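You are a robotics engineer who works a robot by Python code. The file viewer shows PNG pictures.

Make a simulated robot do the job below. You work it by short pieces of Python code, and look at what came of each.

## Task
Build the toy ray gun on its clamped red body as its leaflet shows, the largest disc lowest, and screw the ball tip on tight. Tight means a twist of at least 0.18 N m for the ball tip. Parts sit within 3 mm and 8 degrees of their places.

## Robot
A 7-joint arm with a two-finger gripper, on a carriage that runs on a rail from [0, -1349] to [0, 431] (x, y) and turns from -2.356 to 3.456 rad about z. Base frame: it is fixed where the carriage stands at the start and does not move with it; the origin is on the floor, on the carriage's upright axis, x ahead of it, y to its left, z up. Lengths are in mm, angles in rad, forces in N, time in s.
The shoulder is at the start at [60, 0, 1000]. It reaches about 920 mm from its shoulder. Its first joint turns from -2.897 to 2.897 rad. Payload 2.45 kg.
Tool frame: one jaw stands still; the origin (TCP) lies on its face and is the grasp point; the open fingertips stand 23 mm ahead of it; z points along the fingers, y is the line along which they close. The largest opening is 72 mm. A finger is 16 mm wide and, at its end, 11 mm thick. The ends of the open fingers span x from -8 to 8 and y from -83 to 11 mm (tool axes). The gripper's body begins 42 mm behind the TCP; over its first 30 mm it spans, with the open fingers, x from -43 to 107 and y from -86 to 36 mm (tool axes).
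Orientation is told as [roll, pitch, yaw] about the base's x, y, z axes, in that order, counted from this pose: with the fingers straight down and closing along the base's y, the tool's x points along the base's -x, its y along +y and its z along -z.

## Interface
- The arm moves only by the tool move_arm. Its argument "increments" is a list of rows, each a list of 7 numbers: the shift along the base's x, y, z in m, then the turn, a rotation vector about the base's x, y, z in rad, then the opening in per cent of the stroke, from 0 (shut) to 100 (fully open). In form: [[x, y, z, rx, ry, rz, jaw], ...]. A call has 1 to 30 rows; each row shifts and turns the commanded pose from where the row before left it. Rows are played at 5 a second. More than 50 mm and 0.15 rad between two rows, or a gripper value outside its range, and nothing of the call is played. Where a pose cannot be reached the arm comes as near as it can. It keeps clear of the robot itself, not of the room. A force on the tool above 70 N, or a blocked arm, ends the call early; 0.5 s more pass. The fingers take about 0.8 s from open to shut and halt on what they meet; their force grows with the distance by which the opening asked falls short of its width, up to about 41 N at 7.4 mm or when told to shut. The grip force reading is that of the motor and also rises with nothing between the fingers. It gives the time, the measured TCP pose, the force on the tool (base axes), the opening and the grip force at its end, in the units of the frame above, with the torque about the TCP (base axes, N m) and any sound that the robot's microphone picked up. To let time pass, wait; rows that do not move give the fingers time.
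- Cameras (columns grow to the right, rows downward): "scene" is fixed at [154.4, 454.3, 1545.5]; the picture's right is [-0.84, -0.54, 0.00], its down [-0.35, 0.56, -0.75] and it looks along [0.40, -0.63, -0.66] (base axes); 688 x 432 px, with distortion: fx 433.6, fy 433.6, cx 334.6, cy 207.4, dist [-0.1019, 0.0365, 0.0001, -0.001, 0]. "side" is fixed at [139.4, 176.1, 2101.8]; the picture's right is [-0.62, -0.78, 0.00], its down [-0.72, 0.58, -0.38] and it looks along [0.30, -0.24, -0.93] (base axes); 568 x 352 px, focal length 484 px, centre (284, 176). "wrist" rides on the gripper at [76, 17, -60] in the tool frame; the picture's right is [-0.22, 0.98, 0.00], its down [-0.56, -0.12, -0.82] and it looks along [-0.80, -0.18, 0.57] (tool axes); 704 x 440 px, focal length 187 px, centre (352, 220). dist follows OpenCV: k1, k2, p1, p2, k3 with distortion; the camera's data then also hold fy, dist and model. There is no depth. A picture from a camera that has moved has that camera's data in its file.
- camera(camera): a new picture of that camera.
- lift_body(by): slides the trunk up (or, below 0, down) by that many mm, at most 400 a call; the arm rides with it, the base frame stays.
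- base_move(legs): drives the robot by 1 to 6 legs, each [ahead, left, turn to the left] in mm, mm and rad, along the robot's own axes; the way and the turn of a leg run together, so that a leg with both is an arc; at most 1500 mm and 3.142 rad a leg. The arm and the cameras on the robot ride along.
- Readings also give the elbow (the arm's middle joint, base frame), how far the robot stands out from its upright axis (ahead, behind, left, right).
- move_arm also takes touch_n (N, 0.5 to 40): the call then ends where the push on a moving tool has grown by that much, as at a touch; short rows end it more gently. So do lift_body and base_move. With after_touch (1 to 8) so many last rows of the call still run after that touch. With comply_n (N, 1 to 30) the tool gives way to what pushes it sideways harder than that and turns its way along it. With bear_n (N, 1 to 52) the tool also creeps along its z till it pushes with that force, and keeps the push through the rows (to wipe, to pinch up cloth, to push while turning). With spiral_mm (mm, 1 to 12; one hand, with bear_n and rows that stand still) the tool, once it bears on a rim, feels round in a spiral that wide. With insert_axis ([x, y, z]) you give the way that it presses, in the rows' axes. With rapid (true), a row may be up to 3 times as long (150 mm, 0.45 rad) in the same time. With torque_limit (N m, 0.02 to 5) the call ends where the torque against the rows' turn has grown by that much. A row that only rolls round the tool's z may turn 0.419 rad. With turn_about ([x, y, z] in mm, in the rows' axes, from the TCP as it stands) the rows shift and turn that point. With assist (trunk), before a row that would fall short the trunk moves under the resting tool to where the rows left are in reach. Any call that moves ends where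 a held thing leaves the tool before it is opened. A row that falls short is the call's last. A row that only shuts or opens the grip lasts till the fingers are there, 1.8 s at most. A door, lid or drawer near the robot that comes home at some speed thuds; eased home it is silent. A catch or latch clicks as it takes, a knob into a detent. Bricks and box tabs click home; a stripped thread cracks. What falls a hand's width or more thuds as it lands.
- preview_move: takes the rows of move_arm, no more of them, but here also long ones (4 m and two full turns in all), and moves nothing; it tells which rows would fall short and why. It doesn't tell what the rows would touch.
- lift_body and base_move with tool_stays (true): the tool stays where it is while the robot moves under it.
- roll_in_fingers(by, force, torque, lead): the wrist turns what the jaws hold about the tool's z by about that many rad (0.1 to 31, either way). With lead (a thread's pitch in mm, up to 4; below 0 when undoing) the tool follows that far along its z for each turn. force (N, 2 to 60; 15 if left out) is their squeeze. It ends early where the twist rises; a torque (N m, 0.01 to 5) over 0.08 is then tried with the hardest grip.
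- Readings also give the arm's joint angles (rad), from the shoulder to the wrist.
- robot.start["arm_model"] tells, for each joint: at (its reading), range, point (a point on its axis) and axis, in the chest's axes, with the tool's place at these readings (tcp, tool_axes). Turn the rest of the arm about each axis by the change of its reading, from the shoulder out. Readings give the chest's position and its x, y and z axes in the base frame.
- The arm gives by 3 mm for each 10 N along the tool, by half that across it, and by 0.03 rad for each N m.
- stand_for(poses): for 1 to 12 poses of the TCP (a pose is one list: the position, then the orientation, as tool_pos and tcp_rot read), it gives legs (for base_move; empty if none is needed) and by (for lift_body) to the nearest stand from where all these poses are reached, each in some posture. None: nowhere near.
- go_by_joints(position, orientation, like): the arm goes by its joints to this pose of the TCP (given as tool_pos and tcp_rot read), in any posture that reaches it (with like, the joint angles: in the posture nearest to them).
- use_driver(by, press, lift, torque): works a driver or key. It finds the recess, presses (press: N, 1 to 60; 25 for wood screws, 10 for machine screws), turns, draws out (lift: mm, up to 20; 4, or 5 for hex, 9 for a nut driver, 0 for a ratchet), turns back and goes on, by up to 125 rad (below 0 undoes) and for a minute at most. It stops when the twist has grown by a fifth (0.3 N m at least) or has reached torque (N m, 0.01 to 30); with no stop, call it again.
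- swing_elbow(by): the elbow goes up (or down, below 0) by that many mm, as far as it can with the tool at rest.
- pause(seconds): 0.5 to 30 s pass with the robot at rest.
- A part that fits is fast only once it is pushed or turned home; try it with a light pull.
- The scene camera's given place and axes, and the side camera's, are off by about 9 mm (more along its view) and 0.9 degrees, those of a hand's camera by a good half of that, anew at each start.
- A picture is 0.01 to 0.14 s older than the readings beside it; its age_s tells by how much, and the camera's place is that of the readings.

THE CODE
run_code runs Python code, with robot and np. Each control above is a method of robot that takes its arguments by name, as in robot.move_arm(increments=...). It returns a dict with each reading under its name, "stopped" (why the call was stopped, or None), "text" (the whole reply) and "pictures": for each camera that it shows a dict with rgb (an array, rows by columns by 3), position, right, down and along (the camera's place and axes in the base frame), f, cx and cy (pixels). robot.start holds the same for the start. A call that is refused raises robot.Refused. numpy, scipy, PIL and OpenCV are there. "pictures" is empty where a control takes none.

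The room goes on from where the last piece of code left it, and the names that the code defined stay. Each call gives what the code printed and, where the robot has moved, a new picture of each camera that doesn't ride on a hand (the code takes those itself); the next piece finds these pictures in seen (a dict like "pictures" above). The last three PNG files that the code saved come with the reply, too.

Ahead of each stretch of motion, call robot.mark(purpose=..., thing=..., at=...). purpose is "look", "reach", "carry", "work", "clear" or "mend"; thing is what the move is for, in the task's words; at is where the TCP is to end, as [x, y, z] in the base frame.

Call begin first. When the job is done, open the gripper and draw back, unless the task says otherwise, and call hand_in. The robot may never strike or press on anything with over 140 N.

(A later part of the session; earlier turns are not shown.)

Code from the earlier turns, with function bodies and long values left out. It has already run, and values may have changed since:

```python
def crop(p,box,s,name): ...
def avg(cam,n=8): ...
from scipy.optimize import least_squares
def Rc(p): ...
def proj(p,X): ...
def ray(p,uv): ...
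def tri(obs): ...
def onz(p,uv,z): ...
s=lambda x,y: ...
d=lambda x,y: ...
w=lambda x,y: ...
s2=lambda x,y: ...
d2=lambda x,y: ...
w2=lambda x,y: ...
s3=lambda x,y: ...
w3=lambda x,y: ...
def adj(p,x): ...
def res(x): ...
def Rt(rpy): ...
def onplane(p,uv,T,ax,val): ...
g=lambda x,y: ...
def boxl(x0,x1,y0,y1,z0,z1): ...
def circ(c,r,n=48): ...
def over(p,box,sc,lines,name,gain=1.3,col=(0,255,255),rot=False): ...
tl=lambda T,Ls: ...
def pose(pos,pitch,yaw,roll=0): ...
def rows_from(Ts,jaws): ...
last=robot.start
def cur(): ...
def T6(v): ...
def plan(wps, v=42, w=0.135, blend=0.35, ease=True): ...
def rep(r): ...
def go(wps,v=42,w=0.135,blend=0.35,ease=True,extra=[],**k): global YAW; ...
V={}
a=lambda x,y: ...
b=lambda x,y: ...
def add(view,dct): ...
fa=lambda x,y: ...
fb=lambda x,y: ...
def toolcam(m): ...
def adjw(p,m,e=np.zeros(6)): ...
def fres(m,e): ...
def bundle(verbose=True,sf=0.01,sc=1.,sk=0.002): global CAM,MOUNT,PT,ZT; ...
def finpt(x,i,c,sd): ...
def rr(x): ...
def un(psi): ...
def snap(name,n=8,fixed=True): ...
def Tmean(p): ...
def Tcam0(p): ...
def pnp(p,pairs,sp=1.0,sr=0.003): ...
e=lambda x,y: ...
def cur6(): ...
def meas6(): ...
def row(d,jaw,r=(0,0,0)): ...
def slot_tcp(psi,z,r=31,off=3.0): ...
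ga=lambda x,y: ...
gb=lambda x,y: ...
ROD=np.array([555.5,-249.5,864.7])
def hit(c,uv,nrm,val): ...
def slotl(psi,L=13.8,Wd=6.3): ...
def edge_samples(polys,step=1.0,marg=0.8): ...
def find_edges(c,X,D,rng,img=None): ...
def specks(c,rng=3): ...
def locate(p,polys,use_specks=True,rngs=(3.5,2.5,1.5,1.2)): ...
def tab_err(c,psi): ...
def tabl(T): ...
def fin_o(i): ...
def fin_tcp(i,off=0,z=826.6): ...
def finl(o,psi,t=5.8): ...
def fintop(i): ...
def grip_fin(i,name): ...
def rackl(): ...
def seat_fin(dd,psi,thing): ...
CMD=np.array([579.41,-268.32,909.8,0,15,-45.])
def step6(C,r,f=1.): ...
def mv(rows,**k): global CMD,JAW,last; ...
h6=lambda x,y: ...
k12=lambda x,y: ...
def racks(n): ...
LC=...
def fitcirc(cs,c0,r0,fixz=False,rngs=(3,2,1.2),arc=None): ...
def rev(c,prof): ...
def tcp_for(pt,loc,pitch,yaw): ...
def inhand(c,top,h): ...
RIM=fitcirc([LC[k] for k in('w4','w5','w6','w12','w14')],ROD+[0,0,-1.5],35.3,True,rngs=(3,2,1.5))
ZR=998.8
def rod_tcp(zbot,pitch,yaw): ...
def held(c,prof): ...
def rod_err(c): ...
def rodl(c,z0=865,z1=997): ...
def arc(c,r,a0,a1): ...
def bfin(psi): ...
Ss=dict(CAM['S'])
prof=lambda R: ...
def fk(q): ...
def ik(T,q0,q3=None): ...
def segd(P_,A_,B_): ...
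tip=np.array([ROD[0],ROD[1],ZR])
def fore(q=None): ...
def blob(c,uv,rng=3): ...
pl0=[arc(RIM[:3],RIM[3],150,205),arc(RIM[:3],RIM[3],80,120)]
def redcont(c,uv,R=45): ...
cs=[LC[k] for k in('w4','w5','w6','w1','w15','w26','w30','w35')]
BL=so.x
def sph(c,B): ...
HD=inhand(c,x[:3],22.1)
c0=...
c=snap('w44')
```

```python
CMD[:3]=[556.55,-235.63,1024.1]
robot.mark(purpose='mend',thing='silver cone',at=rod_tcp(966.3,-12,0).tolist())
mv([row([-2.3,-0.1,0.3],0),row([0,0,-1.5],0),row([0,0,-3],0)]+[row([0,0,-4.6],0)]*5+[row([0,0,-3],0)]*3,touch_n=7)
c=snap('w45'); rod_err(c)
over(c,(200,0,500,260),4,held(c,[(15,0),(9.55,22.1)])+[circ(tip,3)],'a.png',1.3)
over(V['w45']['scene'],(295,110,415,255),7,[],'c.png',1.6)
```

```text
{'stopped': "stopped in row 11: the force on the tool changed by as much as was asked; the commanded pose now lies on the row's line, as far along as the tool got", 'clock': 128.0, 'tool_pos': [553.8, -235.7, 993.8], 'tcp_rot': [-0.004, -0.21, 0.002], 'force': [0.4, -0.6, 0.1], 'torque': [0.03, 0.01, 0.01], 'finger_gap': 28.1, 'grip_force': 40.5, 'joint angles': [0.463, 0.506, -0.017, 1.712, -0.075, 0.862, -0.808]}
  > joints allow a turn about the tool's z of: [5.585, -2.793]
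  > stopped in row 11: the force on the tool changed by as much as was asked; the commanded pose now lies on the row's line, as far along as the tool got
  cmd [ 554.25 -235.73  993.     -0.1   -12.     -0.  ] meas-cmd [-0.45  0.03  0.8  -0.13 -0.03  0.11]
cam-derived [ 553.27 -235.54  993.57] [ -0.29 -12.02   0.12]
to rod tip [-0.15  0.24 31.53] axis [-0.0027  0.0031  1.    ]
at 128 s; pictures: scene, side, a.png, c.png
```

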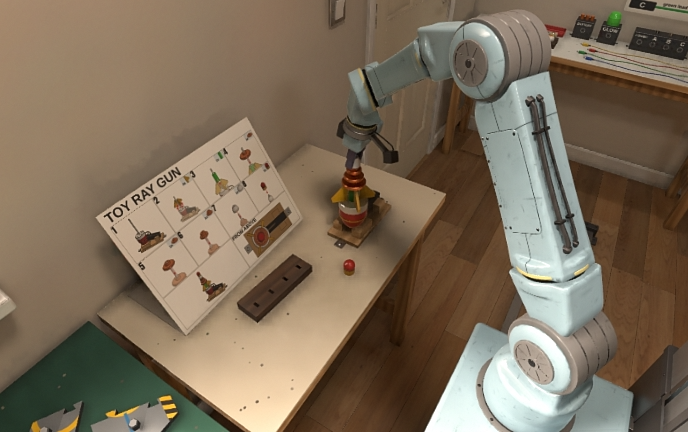

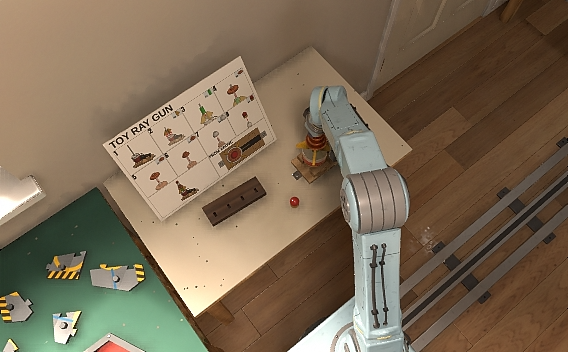

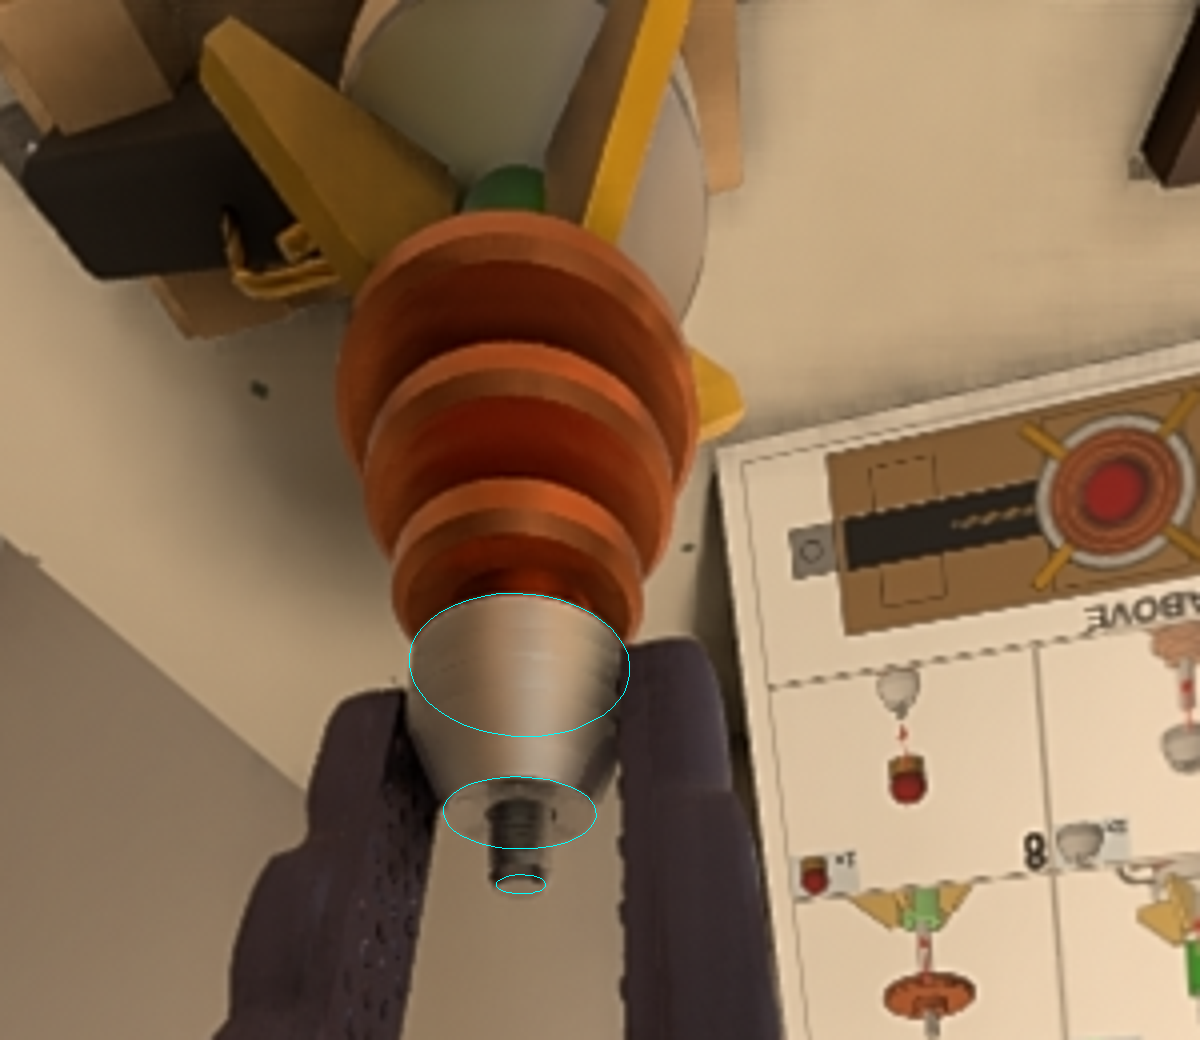

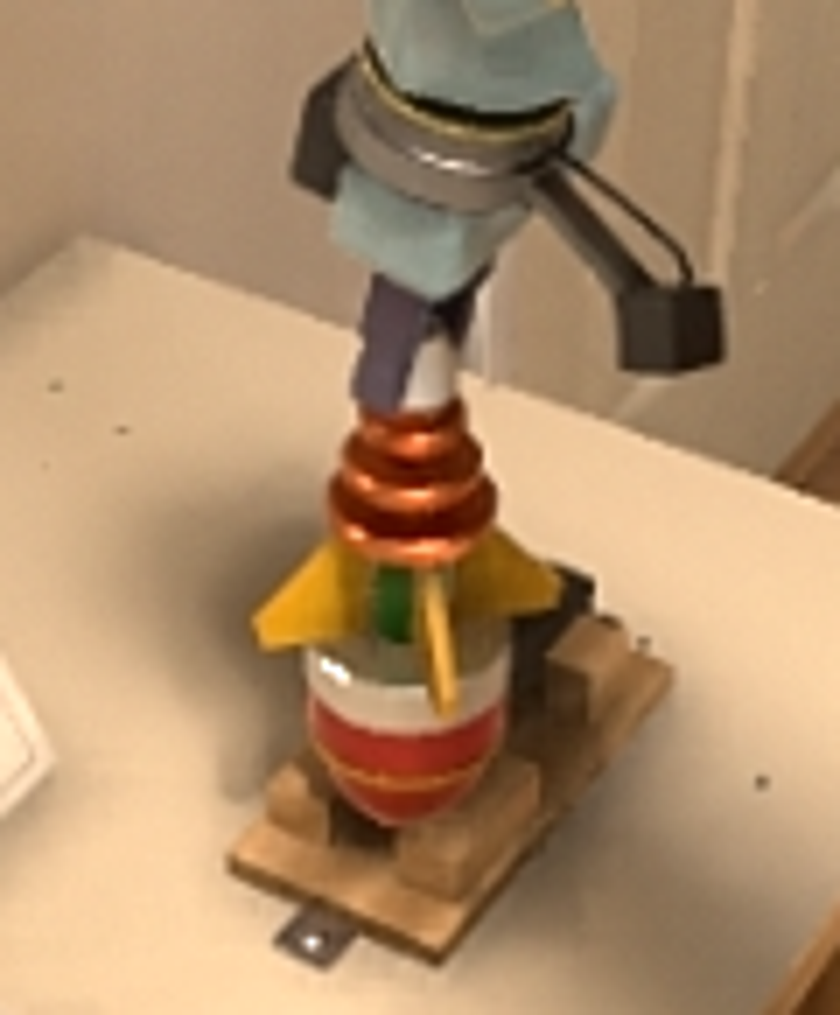

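```python
def sil(c,B,n=72):
    v=B[:3]-c['position']; D_=np.linalg.norm(v); v=v/D_; e1=np.cross([0,0,1],v); e1/=np.linalg.norm(e1); e2=np.cross(v,e1); a_=np.linspace(0,2*np.pi,n,endpoint=False)[:,None]
    return B[:3]-v*B[3]**2/D_+B[3]*np.sqrt(1-(B[3]/D_)**2)*(np.cos(a_)*e1+np.sin(a_)*e2), -np.sin(a_)*e1+np.cos(a_)*e2
def fitsph(cs,B,free=(0,1,2,3),sel=np.r_[0:40,68:72],rngs=(3,2,1.2)):
    B=np.array(B,float); free=list(free)
    for rng in rngs:
        ob=[find_edges(c,*[q[sel] for q in sil(c,B)],rng) for c in cs]
        def f(y):
            Bx=B.copy(); Bx[free]=y
            return np.concatenate([((proj(c,sil(c,Bx)[0][sel][ok])-U[ok])*N[ok]).sum(1) for c,(U,N,ok,st) in zip(cs,ob)])
        so=least_squares(f,B[free],loss='cauchy',f_scale=0.4); B[free]=so.x
    print('sphere',B.round(2),np.median(np.abs(so.fun)).round(2),len(so.fun)); return B
BL=fitsph(cs+[LC['w40']],[*BL[:3],13.6])
fitcirc([LC['w40']],[BL[0],BL[1],759.5],13.2,True,arc=(150,300),rngs=(2,1.5,1))
q=CMD.copy()
robot.mark(purpose='clear',thing='silver cone',at=(q[:3]+[-20,10,35]).tolist())
mv([row([0,0,-0.5],54),row([0,2,3],56)])
G=tcp_for([BL[0],BL[1],762.5],[0,-13.2,23],0,-20); print(G)
robot.mark(purpose='reach',thing='ball tip',at=G.tolist())
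go([[*(q[:3]+[-8,3,28]),0,-11,0,56],[505,-205,1018,0,-6,-8,56],[*(G+[0,-5,160]),0,0,-20,56],[*(G+[3,4,44]),0,0,-20,56]],v=32,extra=[row([0,0,-3],56)])
snap('w46'); c=locate(V['w46'],racks(4))
x=fitsph([c],BL,(0,1,3))
over(c,(0,0,704,440),2,[sil(c,x)[0]]+rev(x,[(13.2,759.5)])+racks(4),'a.png',1.3)
```

```text
sphere [ 490.42 -126.08  780.64   13.7 ] 0.12 362
circle [ 490.46 -126.45  759.5    13.16] med 0.2 46
{'stopped': None, 'clock': 129.0, 'tool_pos': [553.8, -233.7, 997.5], 'tcp_rot': [-0.004, -0.21, 0.002], 'force': [-0.3, 0.7, 0.7], 'torque': [-0.01, 0.01, -0.02], 'finger_gap': 39.2, 'grip_force': 0.1, 'joint angles': [0.459, 0.503, -0.019, 1.71, -0.079, 0.869, -0.806]}
  > joints allow a turn about the tool's z of: [5.585, -2.793]
  cmd [ 554.25 -233.73  995.5    -0.1   -12.     -0.  ] meas-cmd [-0.45  0.03  2.   -0.13 -0.03  0.11]
[ 494.93531615 -113.67300846  785.5       ]
{'stopped': None, 'clock': 131.7, 'tool_pos': [497.0, -110.0, 827.3], 'tcp_rot': [0.0, 0.002, -0.347], 'force': [-0.3, 0.9, 0.0], 'torque': [-0.02, 0.02, 0.0], 'finger_gap': 39.2, 'grip_force': 0.1, 'joint angles': [0.18, 0.684, -0.089, 2.049, 0.016, 0.482, -0.15]}
  > joints allow a turn about the tool's z of: [5.236, -3.84]
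  cmd [ 497.94 -109.67  826.5     0.      0.    -20.  ] meas-cmd [-0.94 -0.33  0.8   0.    0.11  0.12]
cam-derived [ 496.23 -109.99  827.11] [ -0.05   0.06 -19.92]
locate [-0.1844  0.1688 -0.2523  0.0006  0.0002  0.0009] n (np.int64(108), 144) ['k7', 'k9'] rms 0.36 tool [ 496.05 -109.82  826.86] [ -0.02   0.08 -19.87] tool-cmd [-1.89 -0.14  0.36]
sphere [ 490.63 -126.66  780.64   13.26] 0.15 44
at 132 s; pictures: scene, side, a.png
```

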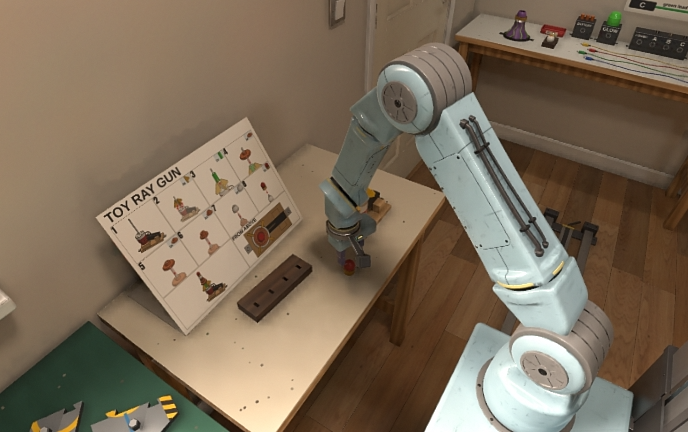

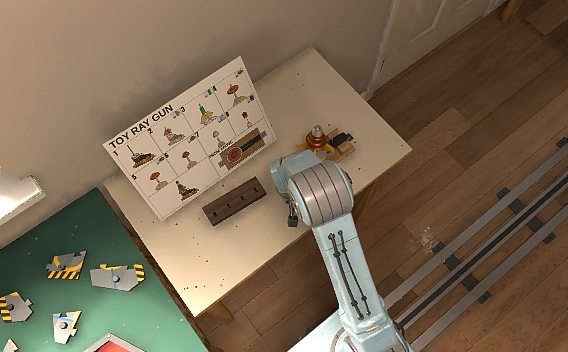

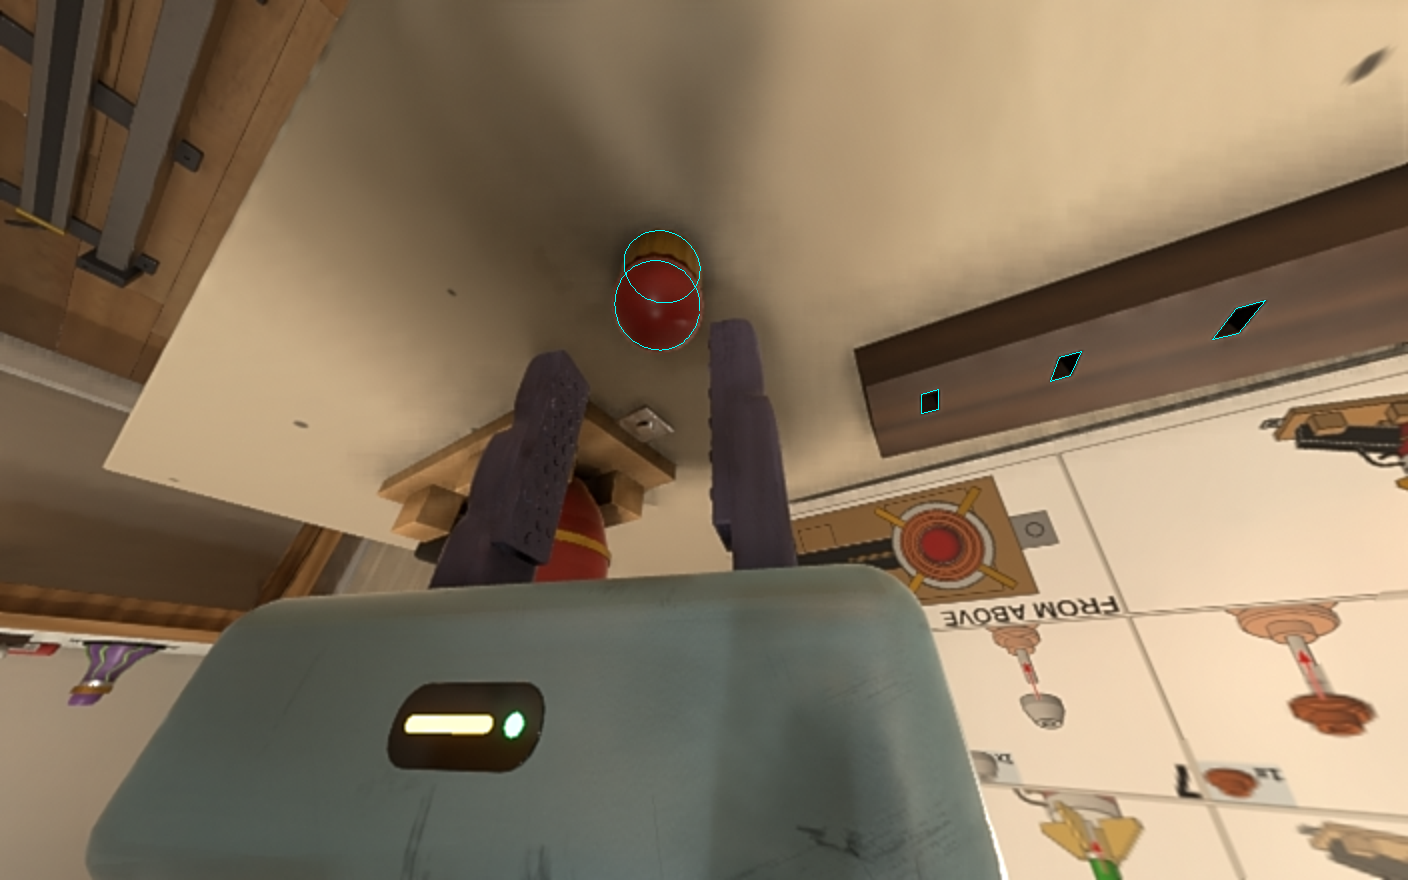

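```python
G=tcp_for([490.5,-126.3,762.5],[0,-14.0,23],0,-20); Gc=CMD[:3]+G-c['Tt'][0]+[-0.6,0,0]; print(G,Gc); n=un(-20)[1]
go([[*(Gc+2.5*n+[0,0,20]),0,0,-20,56],[*(Gc+2.5*n+[0,0,4]),0,0,-20,56],[*Gc,0,0,-20,47]],v=15)
snap('w47'); c=locate(V['w47'],racks(3))
x=fitsph([c],BL,(0,1)); x3=fitcirc([c],[BL[0],BL[1],759.5],13.16,True,arc=(95,235),rngs=(2,1.5,1)); T=c['Tt']; print(T[1].T@(x[:3]-T[0]),T[1].T@(x3[:3]-T[0]))
over(c,(270,110,400,240),8,[sil(c,x)[0]]+rev(x,[(13.2,759.5)]),'a.png',1.8)
```

```text
[ 495.28828201 -113.14430331  785.5       ] [ 496.57763662 -112.99957027  785.14465236]
{'stopped': None, 'clock': 133.0, 'tool_pos': [496.1, -112.5, 786.8], 'tcp_rot': [0.0, 0.002, -0.345], 'force': [-0.5, 0.3, 0.5], 'torque': [0.01, 0.02, -0.01], 'finger_gap': 33.9, 'grip_force': 0.1, 'joint angles': [0.201, 0.775, -0.068, 2.044, 0.051, 0.38, -0.138]}
  > joints allow a turn about the tool's z of: [4.538, -3.84]
  cmd [ 496.58 -113.    785.14    0.      0.    -20.  ] meas-cmd [-0.48  0.5   1.66  0.    0.11  0.23]
cam-derived [ 496.16 -112.38  786.65] [  0.01   0.06 -19.86]
locate [-0.5174 -0.268  -0.6219  0.0005  0.0006  0.0028] n (np.int64(99), 108) ['k7', 'k9'] rms 0.39 tool [ 495.64 -112.65  786.03] [  0.02   0.1  -19.7 ] tool-cmd [-0.94  0.35  0.88]
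sphere [ 490.54 -126.96  780.64   13.7 ] 0.15 35
circle [ 490.29 -126.38  759.5    13.29] med 0.36 39
[ -0.02581665 -15.19115982   5.38574718] [  0.36704118 -14.73501441  26.52415082]
at 133 s; pictures: scene, side, a.png
```

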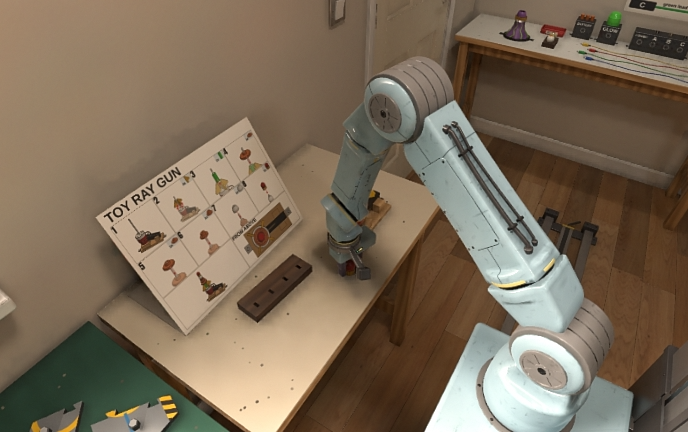

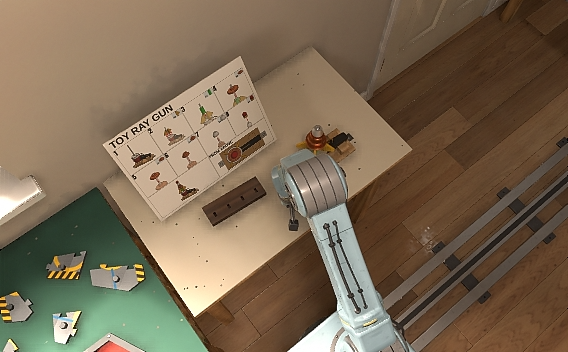

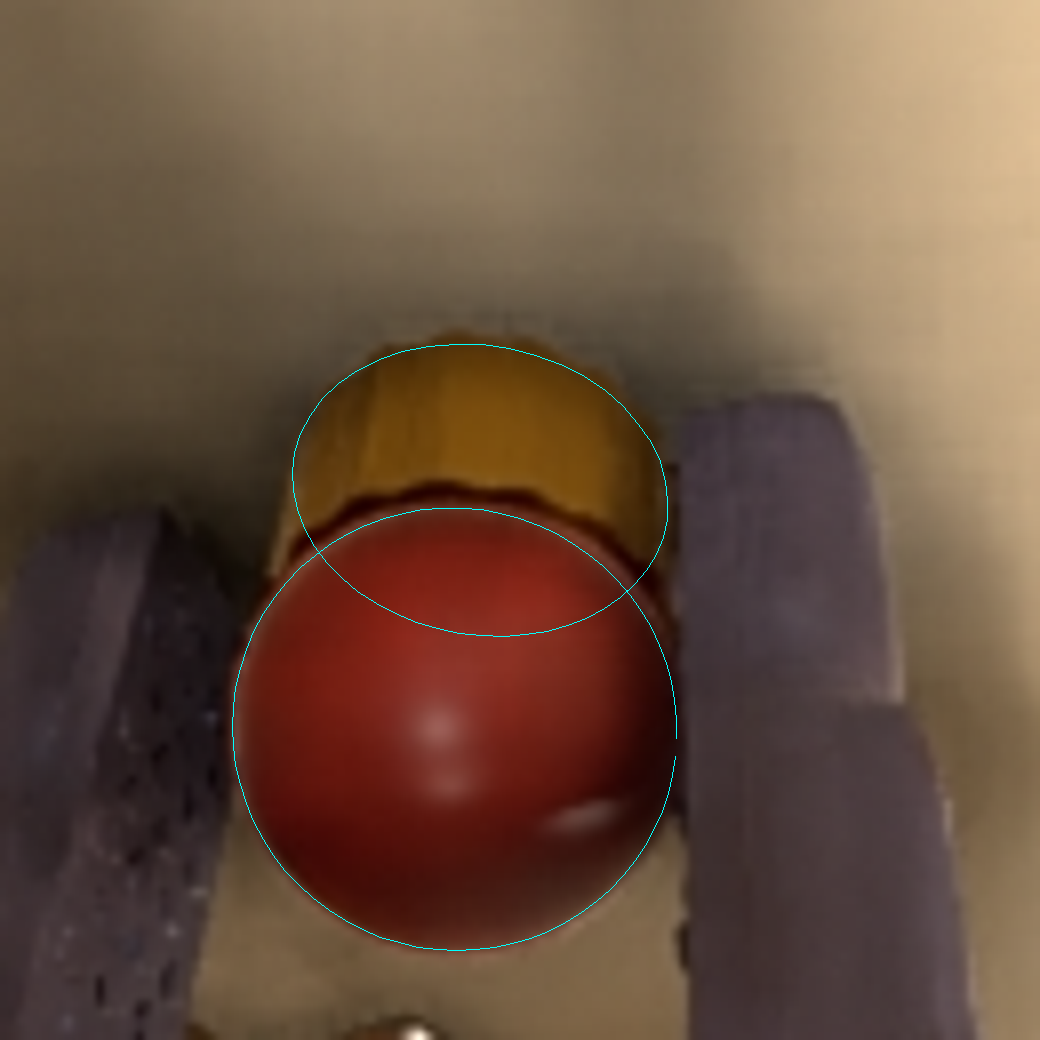

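```python
mv([row(-1.2*n,42),row([0,0,0],0)])
snap('w48'); c=locate(V['w48'],racks(3)); T=c['Tt']
x=fitsph([c],[*(T[0]+T[1]@[0.1,-last['finger_gap']/2,5.4])[:2],780.64,13.8],(0,1)); print(T[1].T@(x[:3]-T[0]))
HD=inhand(c,x[:3],21.1); HD['top'][1]=HD['bot'][1]=-last['finger_gap']/2-0.1; print(HD)
over(c,(270,110,400,240),6,[sil(c,x)[0]]+rev(x,[(13.2,759.5)]),'c.png',1.8)
assert 24<last['finger_gap']<29
A=rod_tcp(ZR+4,0,0)+[1.6,0.5,-0.5]
robot.mark(purpose='carry',thing='ball tip',at=rod_tcp(996,0,0).tolist())
q=CMD.copy()
go([[q[0],q[1],880,0,0,-20,0],[510,-160,1020,0,0,-10,0],[*(A+[-14,24,20]),0,0,-2,0],[*(A+[0,0,17]),0,0,0,0],[*(A+[0,0,4]),-0.1,-0.1,0,0]],v=34,extra=[row([0,0,-3],0),row([0,0,-1],0)])
c0=snap('w49')
c=locate(V['w49'],pl0+[rackl()],rngs=(2.5,1.5,1.2)); dd=rod_err(c)
over(c,(250,20,450,220),6,held(c,[(13.2,0)])+[circ(tip,3)]+pl0+rev(ROD,[(15,966.7),(9.6,988.8)]),'a.png',1.3)
Ss['rgb']=V['w49']['scene']['rgb']
over(Ss,(335,130,375,175),20,held(c,[(13.2,0)])+rodl(Ss),'b.png',1.5)
```

```text
{'stopped': None, 'clock': 133.7, 'tool_pos': [494.4, -113.9, 786.7], 'tcp_rot': [-0.002, 0.0, -0.345], 'force': [0.1, -0.4, 2.6], 'torque': [-0.01, 0.01, 0.01], 'finger_gap': 25.9, 'grip_force': 40.9, 'joint angles': [0.204, 0.773, -0.068, 2.047, 0.051, 0.375, -0.14]}
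  > joints allow a turn about the tool's z of: [4.538, -3.84]
  cmd [ 496.17 -114.13  785.14    0.      0.    -20.  ] meas-cmd [-1.77  0.23  1.56 -0.11  0.    0.23]
cam-derived [ 494.17 -113.74  786.41] [ -0.13  -0.07 -19.82]
locate [-0.0268 -0.0391 -0.5005  0.0018  0.0004  0.0017] n (np.int64(96), 108) ['k7', 'k9'] rms 0.34 tool [ 494.15 -113.78  785.91] [ -0.04  -0.01 -19.72] tool-cmd [-2.02  0.35  0.77]
sphere [ 489.93 -126.66  780.64   13.8 ] 0.15 33
[ -0.37424834 -13.54580671   5.28216619]
{'top': array([ -0.37424834, -13.05      ,   5.28216619]), 'up': array([-0.00021063, -0.00063618, -0.99999978]), 'bot': array([ -0.36980409, -13.05      ,  26.38216145]), 'h': 21.1}
{'stopped': None, 'clock': 136.7, 'tool_pos': [556.3, -236.0, 1030.2], 'tcp_rot': [-0.002, -0.002, 0.001], 'force': [-0.5, 0.7, -0.9], 'torque': [0.01, -0.02, 0.03], 'finger_gap': 25.9, 'grip_force': 41.1, 'joint angles': [0.398, 0.546, -0.07, 1.504, -0.319, 1.285, -0.833]}
  > joints allow a turn about the tool's z of: [5.585, -2.443]
  cmd [ 556.73 -235.95 1028.68   -0.1    -0.1    -0.  ] meas-cmd [-0.43 -0.05  1.52 -0.01 -0.01  0.06]
cam-derived [ 555.76 -235.95 1029.35] [-0.11 -0.12 -0.01]
locate [-0.4765 -0.2234  0.0856  0.0001  0.0002  0.0004] n (np.int64(57), 67) ['k2', 'k3', 'k5', 'k12'] rms 0.18 tool [ 555.28 -236.18 1029.44] [-0.11 -0.11  0.02] tool-cmd [-1.45 -0.23  0.76]
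to rod tip [-0.2  -0.22 -4.28] axis [-0.0017  0.0013  1.    ]
at 137 s; pictures: scene, side, c.png, a.png, b.png
```

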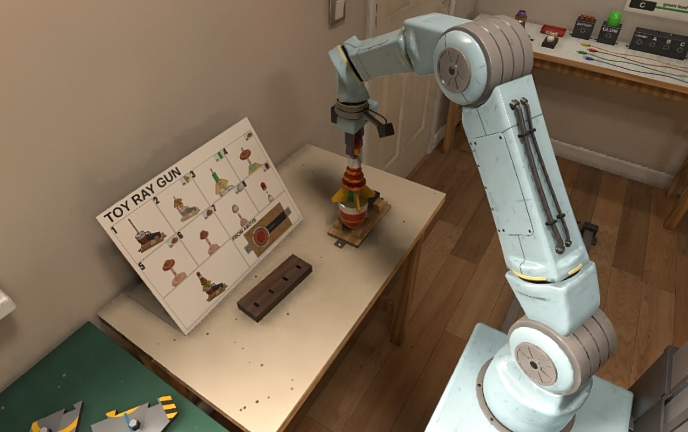

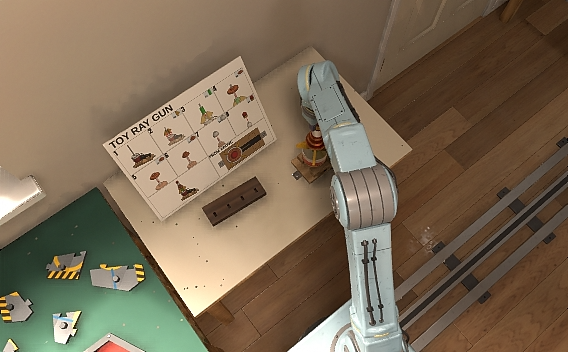

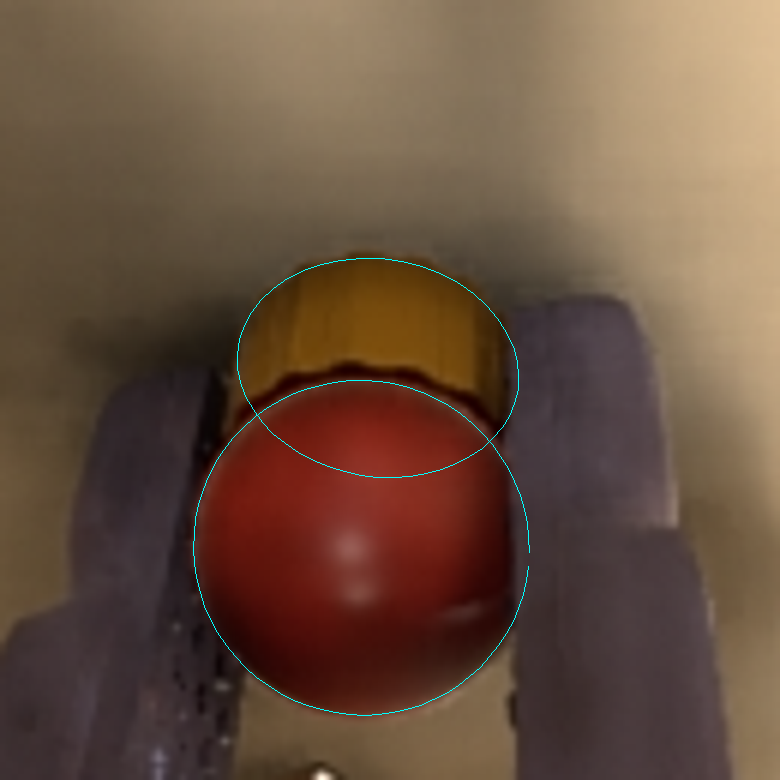

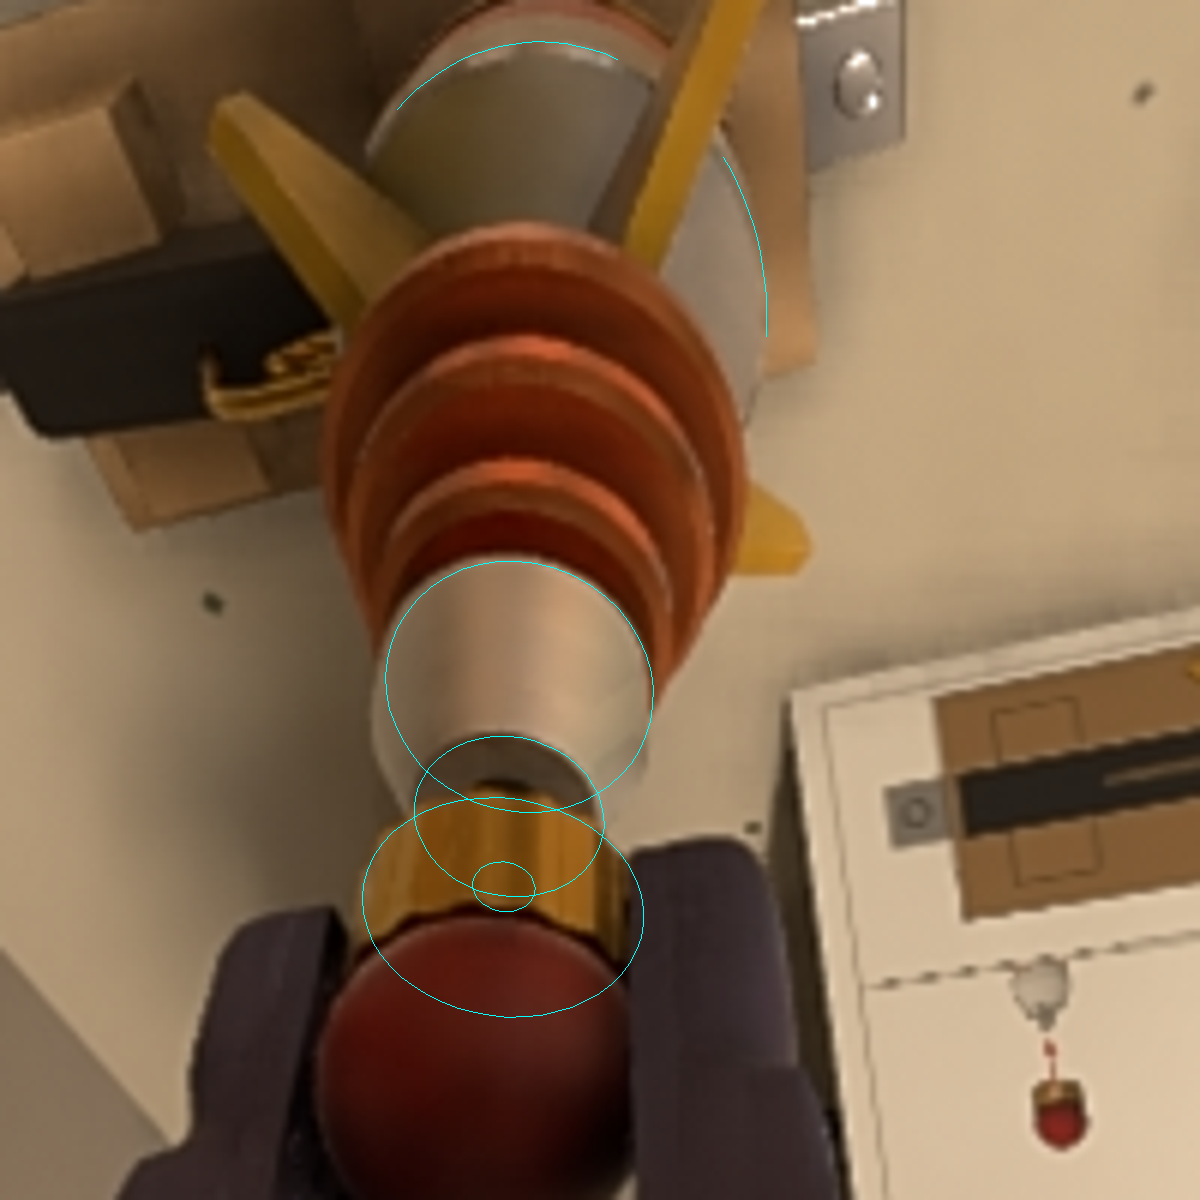

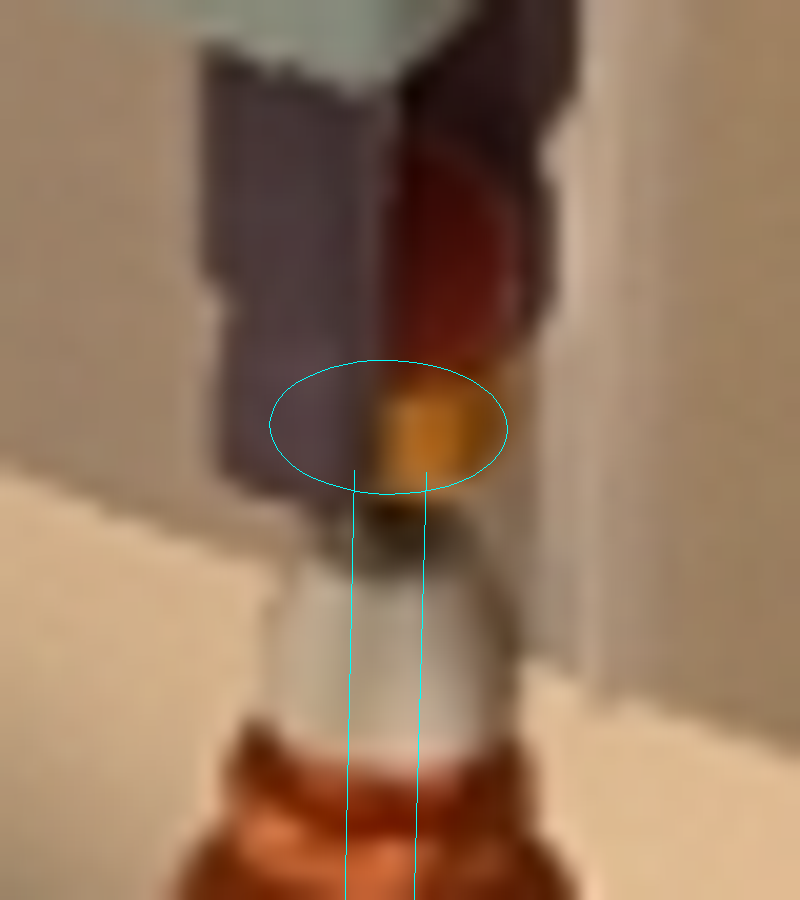

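```python
robot.mark(purpose='work',thing='ball tip',at=rod_tcp(988.8,0,0).tolist())
mv([row([0,-0.15,-1.5],0)]+[row([0,0,-2],0)]*7,touch_n=6)
c0=snap('w50'); c=locate(V['w50'],pl0+[rackl()],rngs=(2.5,1.5,1.2)); dd=rod_err(c)
over(c,(250,20,450,220),5,held(c,[(13.2,0)])+[circ(tip,3)]+pl0+rev(ROD,[(15,966.7),(9.6,988.8)]),'a.png',1.3)
```

```text
{'stopped': "stopped in row 8: the force on the tool changed by as much as was asked; the commanded pose now lies on the row's line, as far along as the tool got", 'clock': 138.8, 'tool_pos': [556.6, -235.9, 1018.7], 'tcp_rot': [0.0, -0.002, 0.001], 'force': [0.1, 0.2, 0.2], 'torque': [-0.01, -0.03, 0.02], 'finger_gap': 25.9, 'grip_force': 41.5, 'joint angles': [0.4, 0.555, -0.068, 1.52, -0.309, 1.255, -0.824]}
  > joints allow a turn about the tool's z of: [5.585, -2.618]
  > stopped in row 8: the force on the tool changed by as much as was asked; the commanded pose now lies on the row's line, as far along as the tool got
  cmd [ 556.73 -236.1  1017.88   -0.1    -0.1    -0.  ] meas-cmd [-0.13  0.2   0.82  0.1  -0.01  0.06]
cam-derived [ 556.51 -235.63 1019.16] [-0.05 -0.13 -0.03]
locate [-0.2679 -0.0011 -0.7052 -0.0007  0.0008  0.0014] n (np.int64(48), 67) ['k2', 'k3', 'k5', 'k12'] rms 0.34 tool [ 556.24 -235.63 1018.46] [-0.09 -0.09  0.05] tool-cmd [-0.49  0.47  0.58]
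to rod tip [-1.16 -0.78  6.7 ] axis [-0.0013  0.0009  1.    ]
at 139 s; pictures: scene, side, a.png
```

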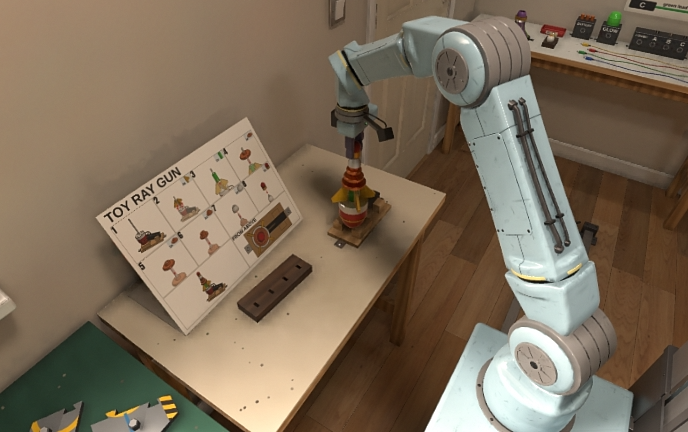

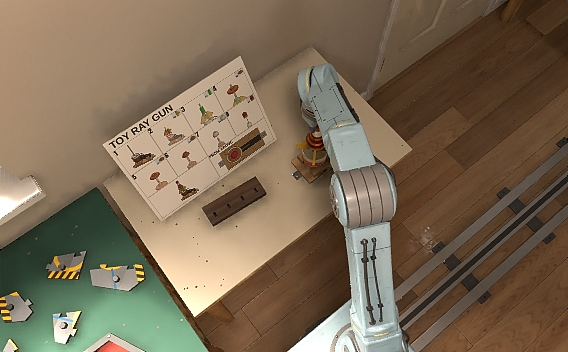

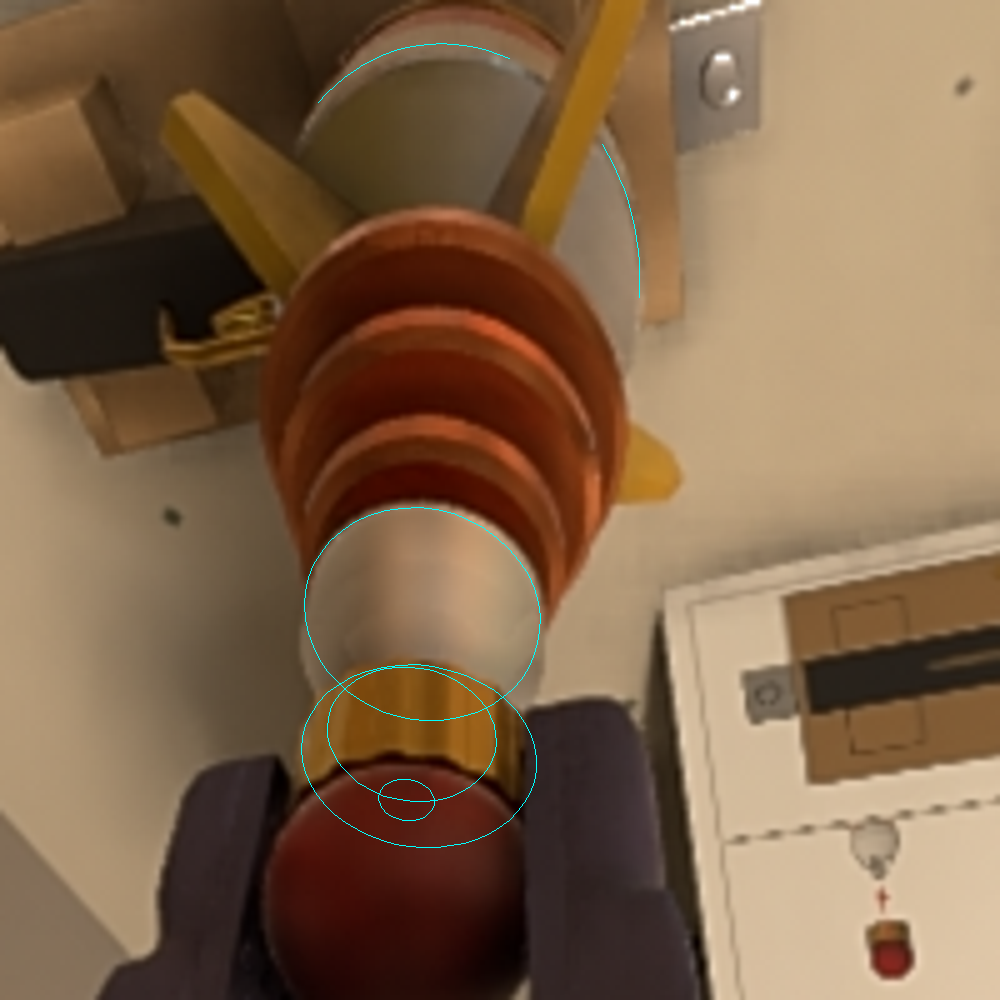

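```python
last=robot.roll_in_fingers(by=3.0,force=20,lead=1.25,torque=0.25); print(last['text']); CMD=meas6(); JAW=last['finger_gap']/0.72
c=snap('w51')
over(c,(0,0,704,440),2,rev(ROD,[(15,966.7),(13.2,992)]),'a.png',1.3)
```

```text
clock: 150.5
tool_pos: [557.8, -225.7, 1017.5]
tcp_rot: [0.002, 0.001, -1.273]
force: [-0.5, 0.8, 0.3]
mean force: [-0.04, 0.75, 0.19]
torque: [0.03, -0.02, -0.01]
finger_gap: 0.0
grip_force: 32.7
joint angles: [0.176, 0.578, -0.384, 1.531, -0.115, 1.269, 0.304]
elbow: [307.8, -59.0, 1318.0]
trunk travel left (down, up): [-483.0, 107.0]
robot x, y, heading: [-0.8, 0.5, -0.001]
stands out: [622.0, 228.0, 641.0, 1559.0]
chest position: [-0.3, -0.1, 999.9]
chest axes: [[1.0, 0.0, 0.0], [0.0, 1.0, 0.0], [0.0, 0.0, 1.0]]
fingers rolled: 1.292
strokes: 2
stopped: the grip shut on nothing
cam-derived [ 557.98 -225.5  1017.71] [  0.08   0.05 -72.95]
at 151 s; pictures: scene, side, a.png
```

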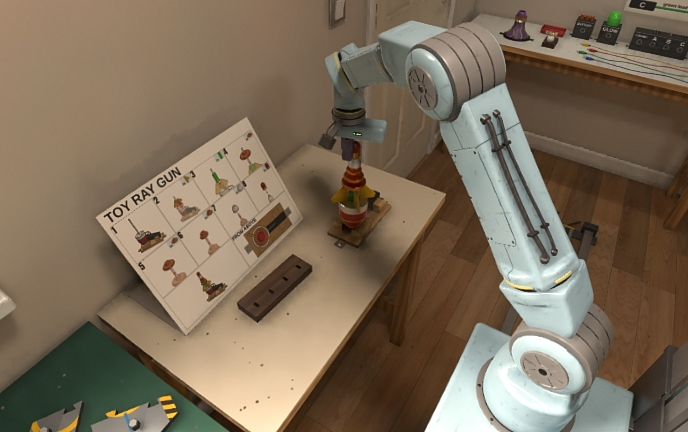

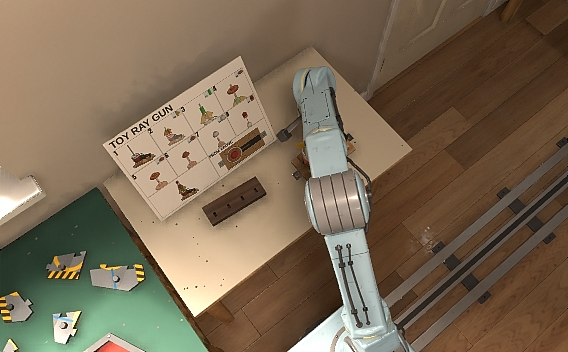

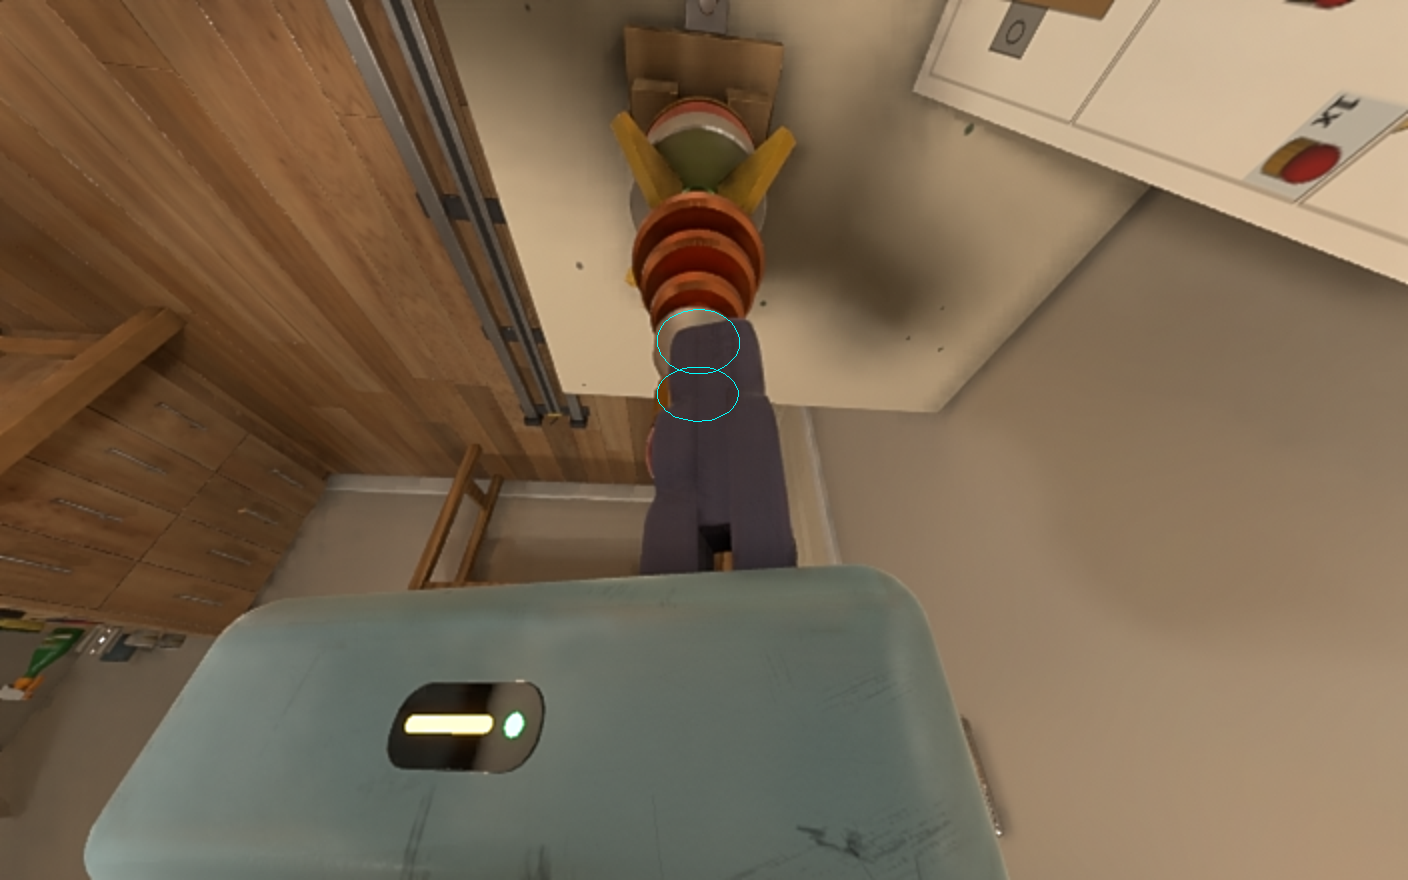

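```python
c=locate(V['w51'],[arc(RIM[:3],RIM[3],60,120)]); LC['w51']=c
stack=[(29.5,916),(24.5,934),(18.7,952),(15,966.7),(13.2,992)]
over(c,(280,30,420,270),5,rev(ROD,stack)+bfin(45)+bfin(135)+[sil(c,np.r_[ROD[:2],1013.1,13.8])[0]],'a.png',1.5)
Ss['rgb']=avg('scene',8)['rgb']
over(Ss,(315,105,400,250),9,[sil(Ss,np.r_[ROD[:2],1013.1,13.8])[0]],'b.png',1.5)
print(last['joint angles'])
```

```text
locate [ 1.3259  0.7415  0.0644 -0.0005 -0.0007 -0.0002] n (np.int64(20), 20) ['k7', 'k14'] rms 0.35 tool [ 559.3  -224.76 1017.78] [  0.11   0.01 -72.96] tool-cmd [1.5  0.94 0.28]
[0.176, 0.578, -0.384, 1.531, -0.115, 1.269, 0.304]
at 151 s; pictures: a.png, b.png
```

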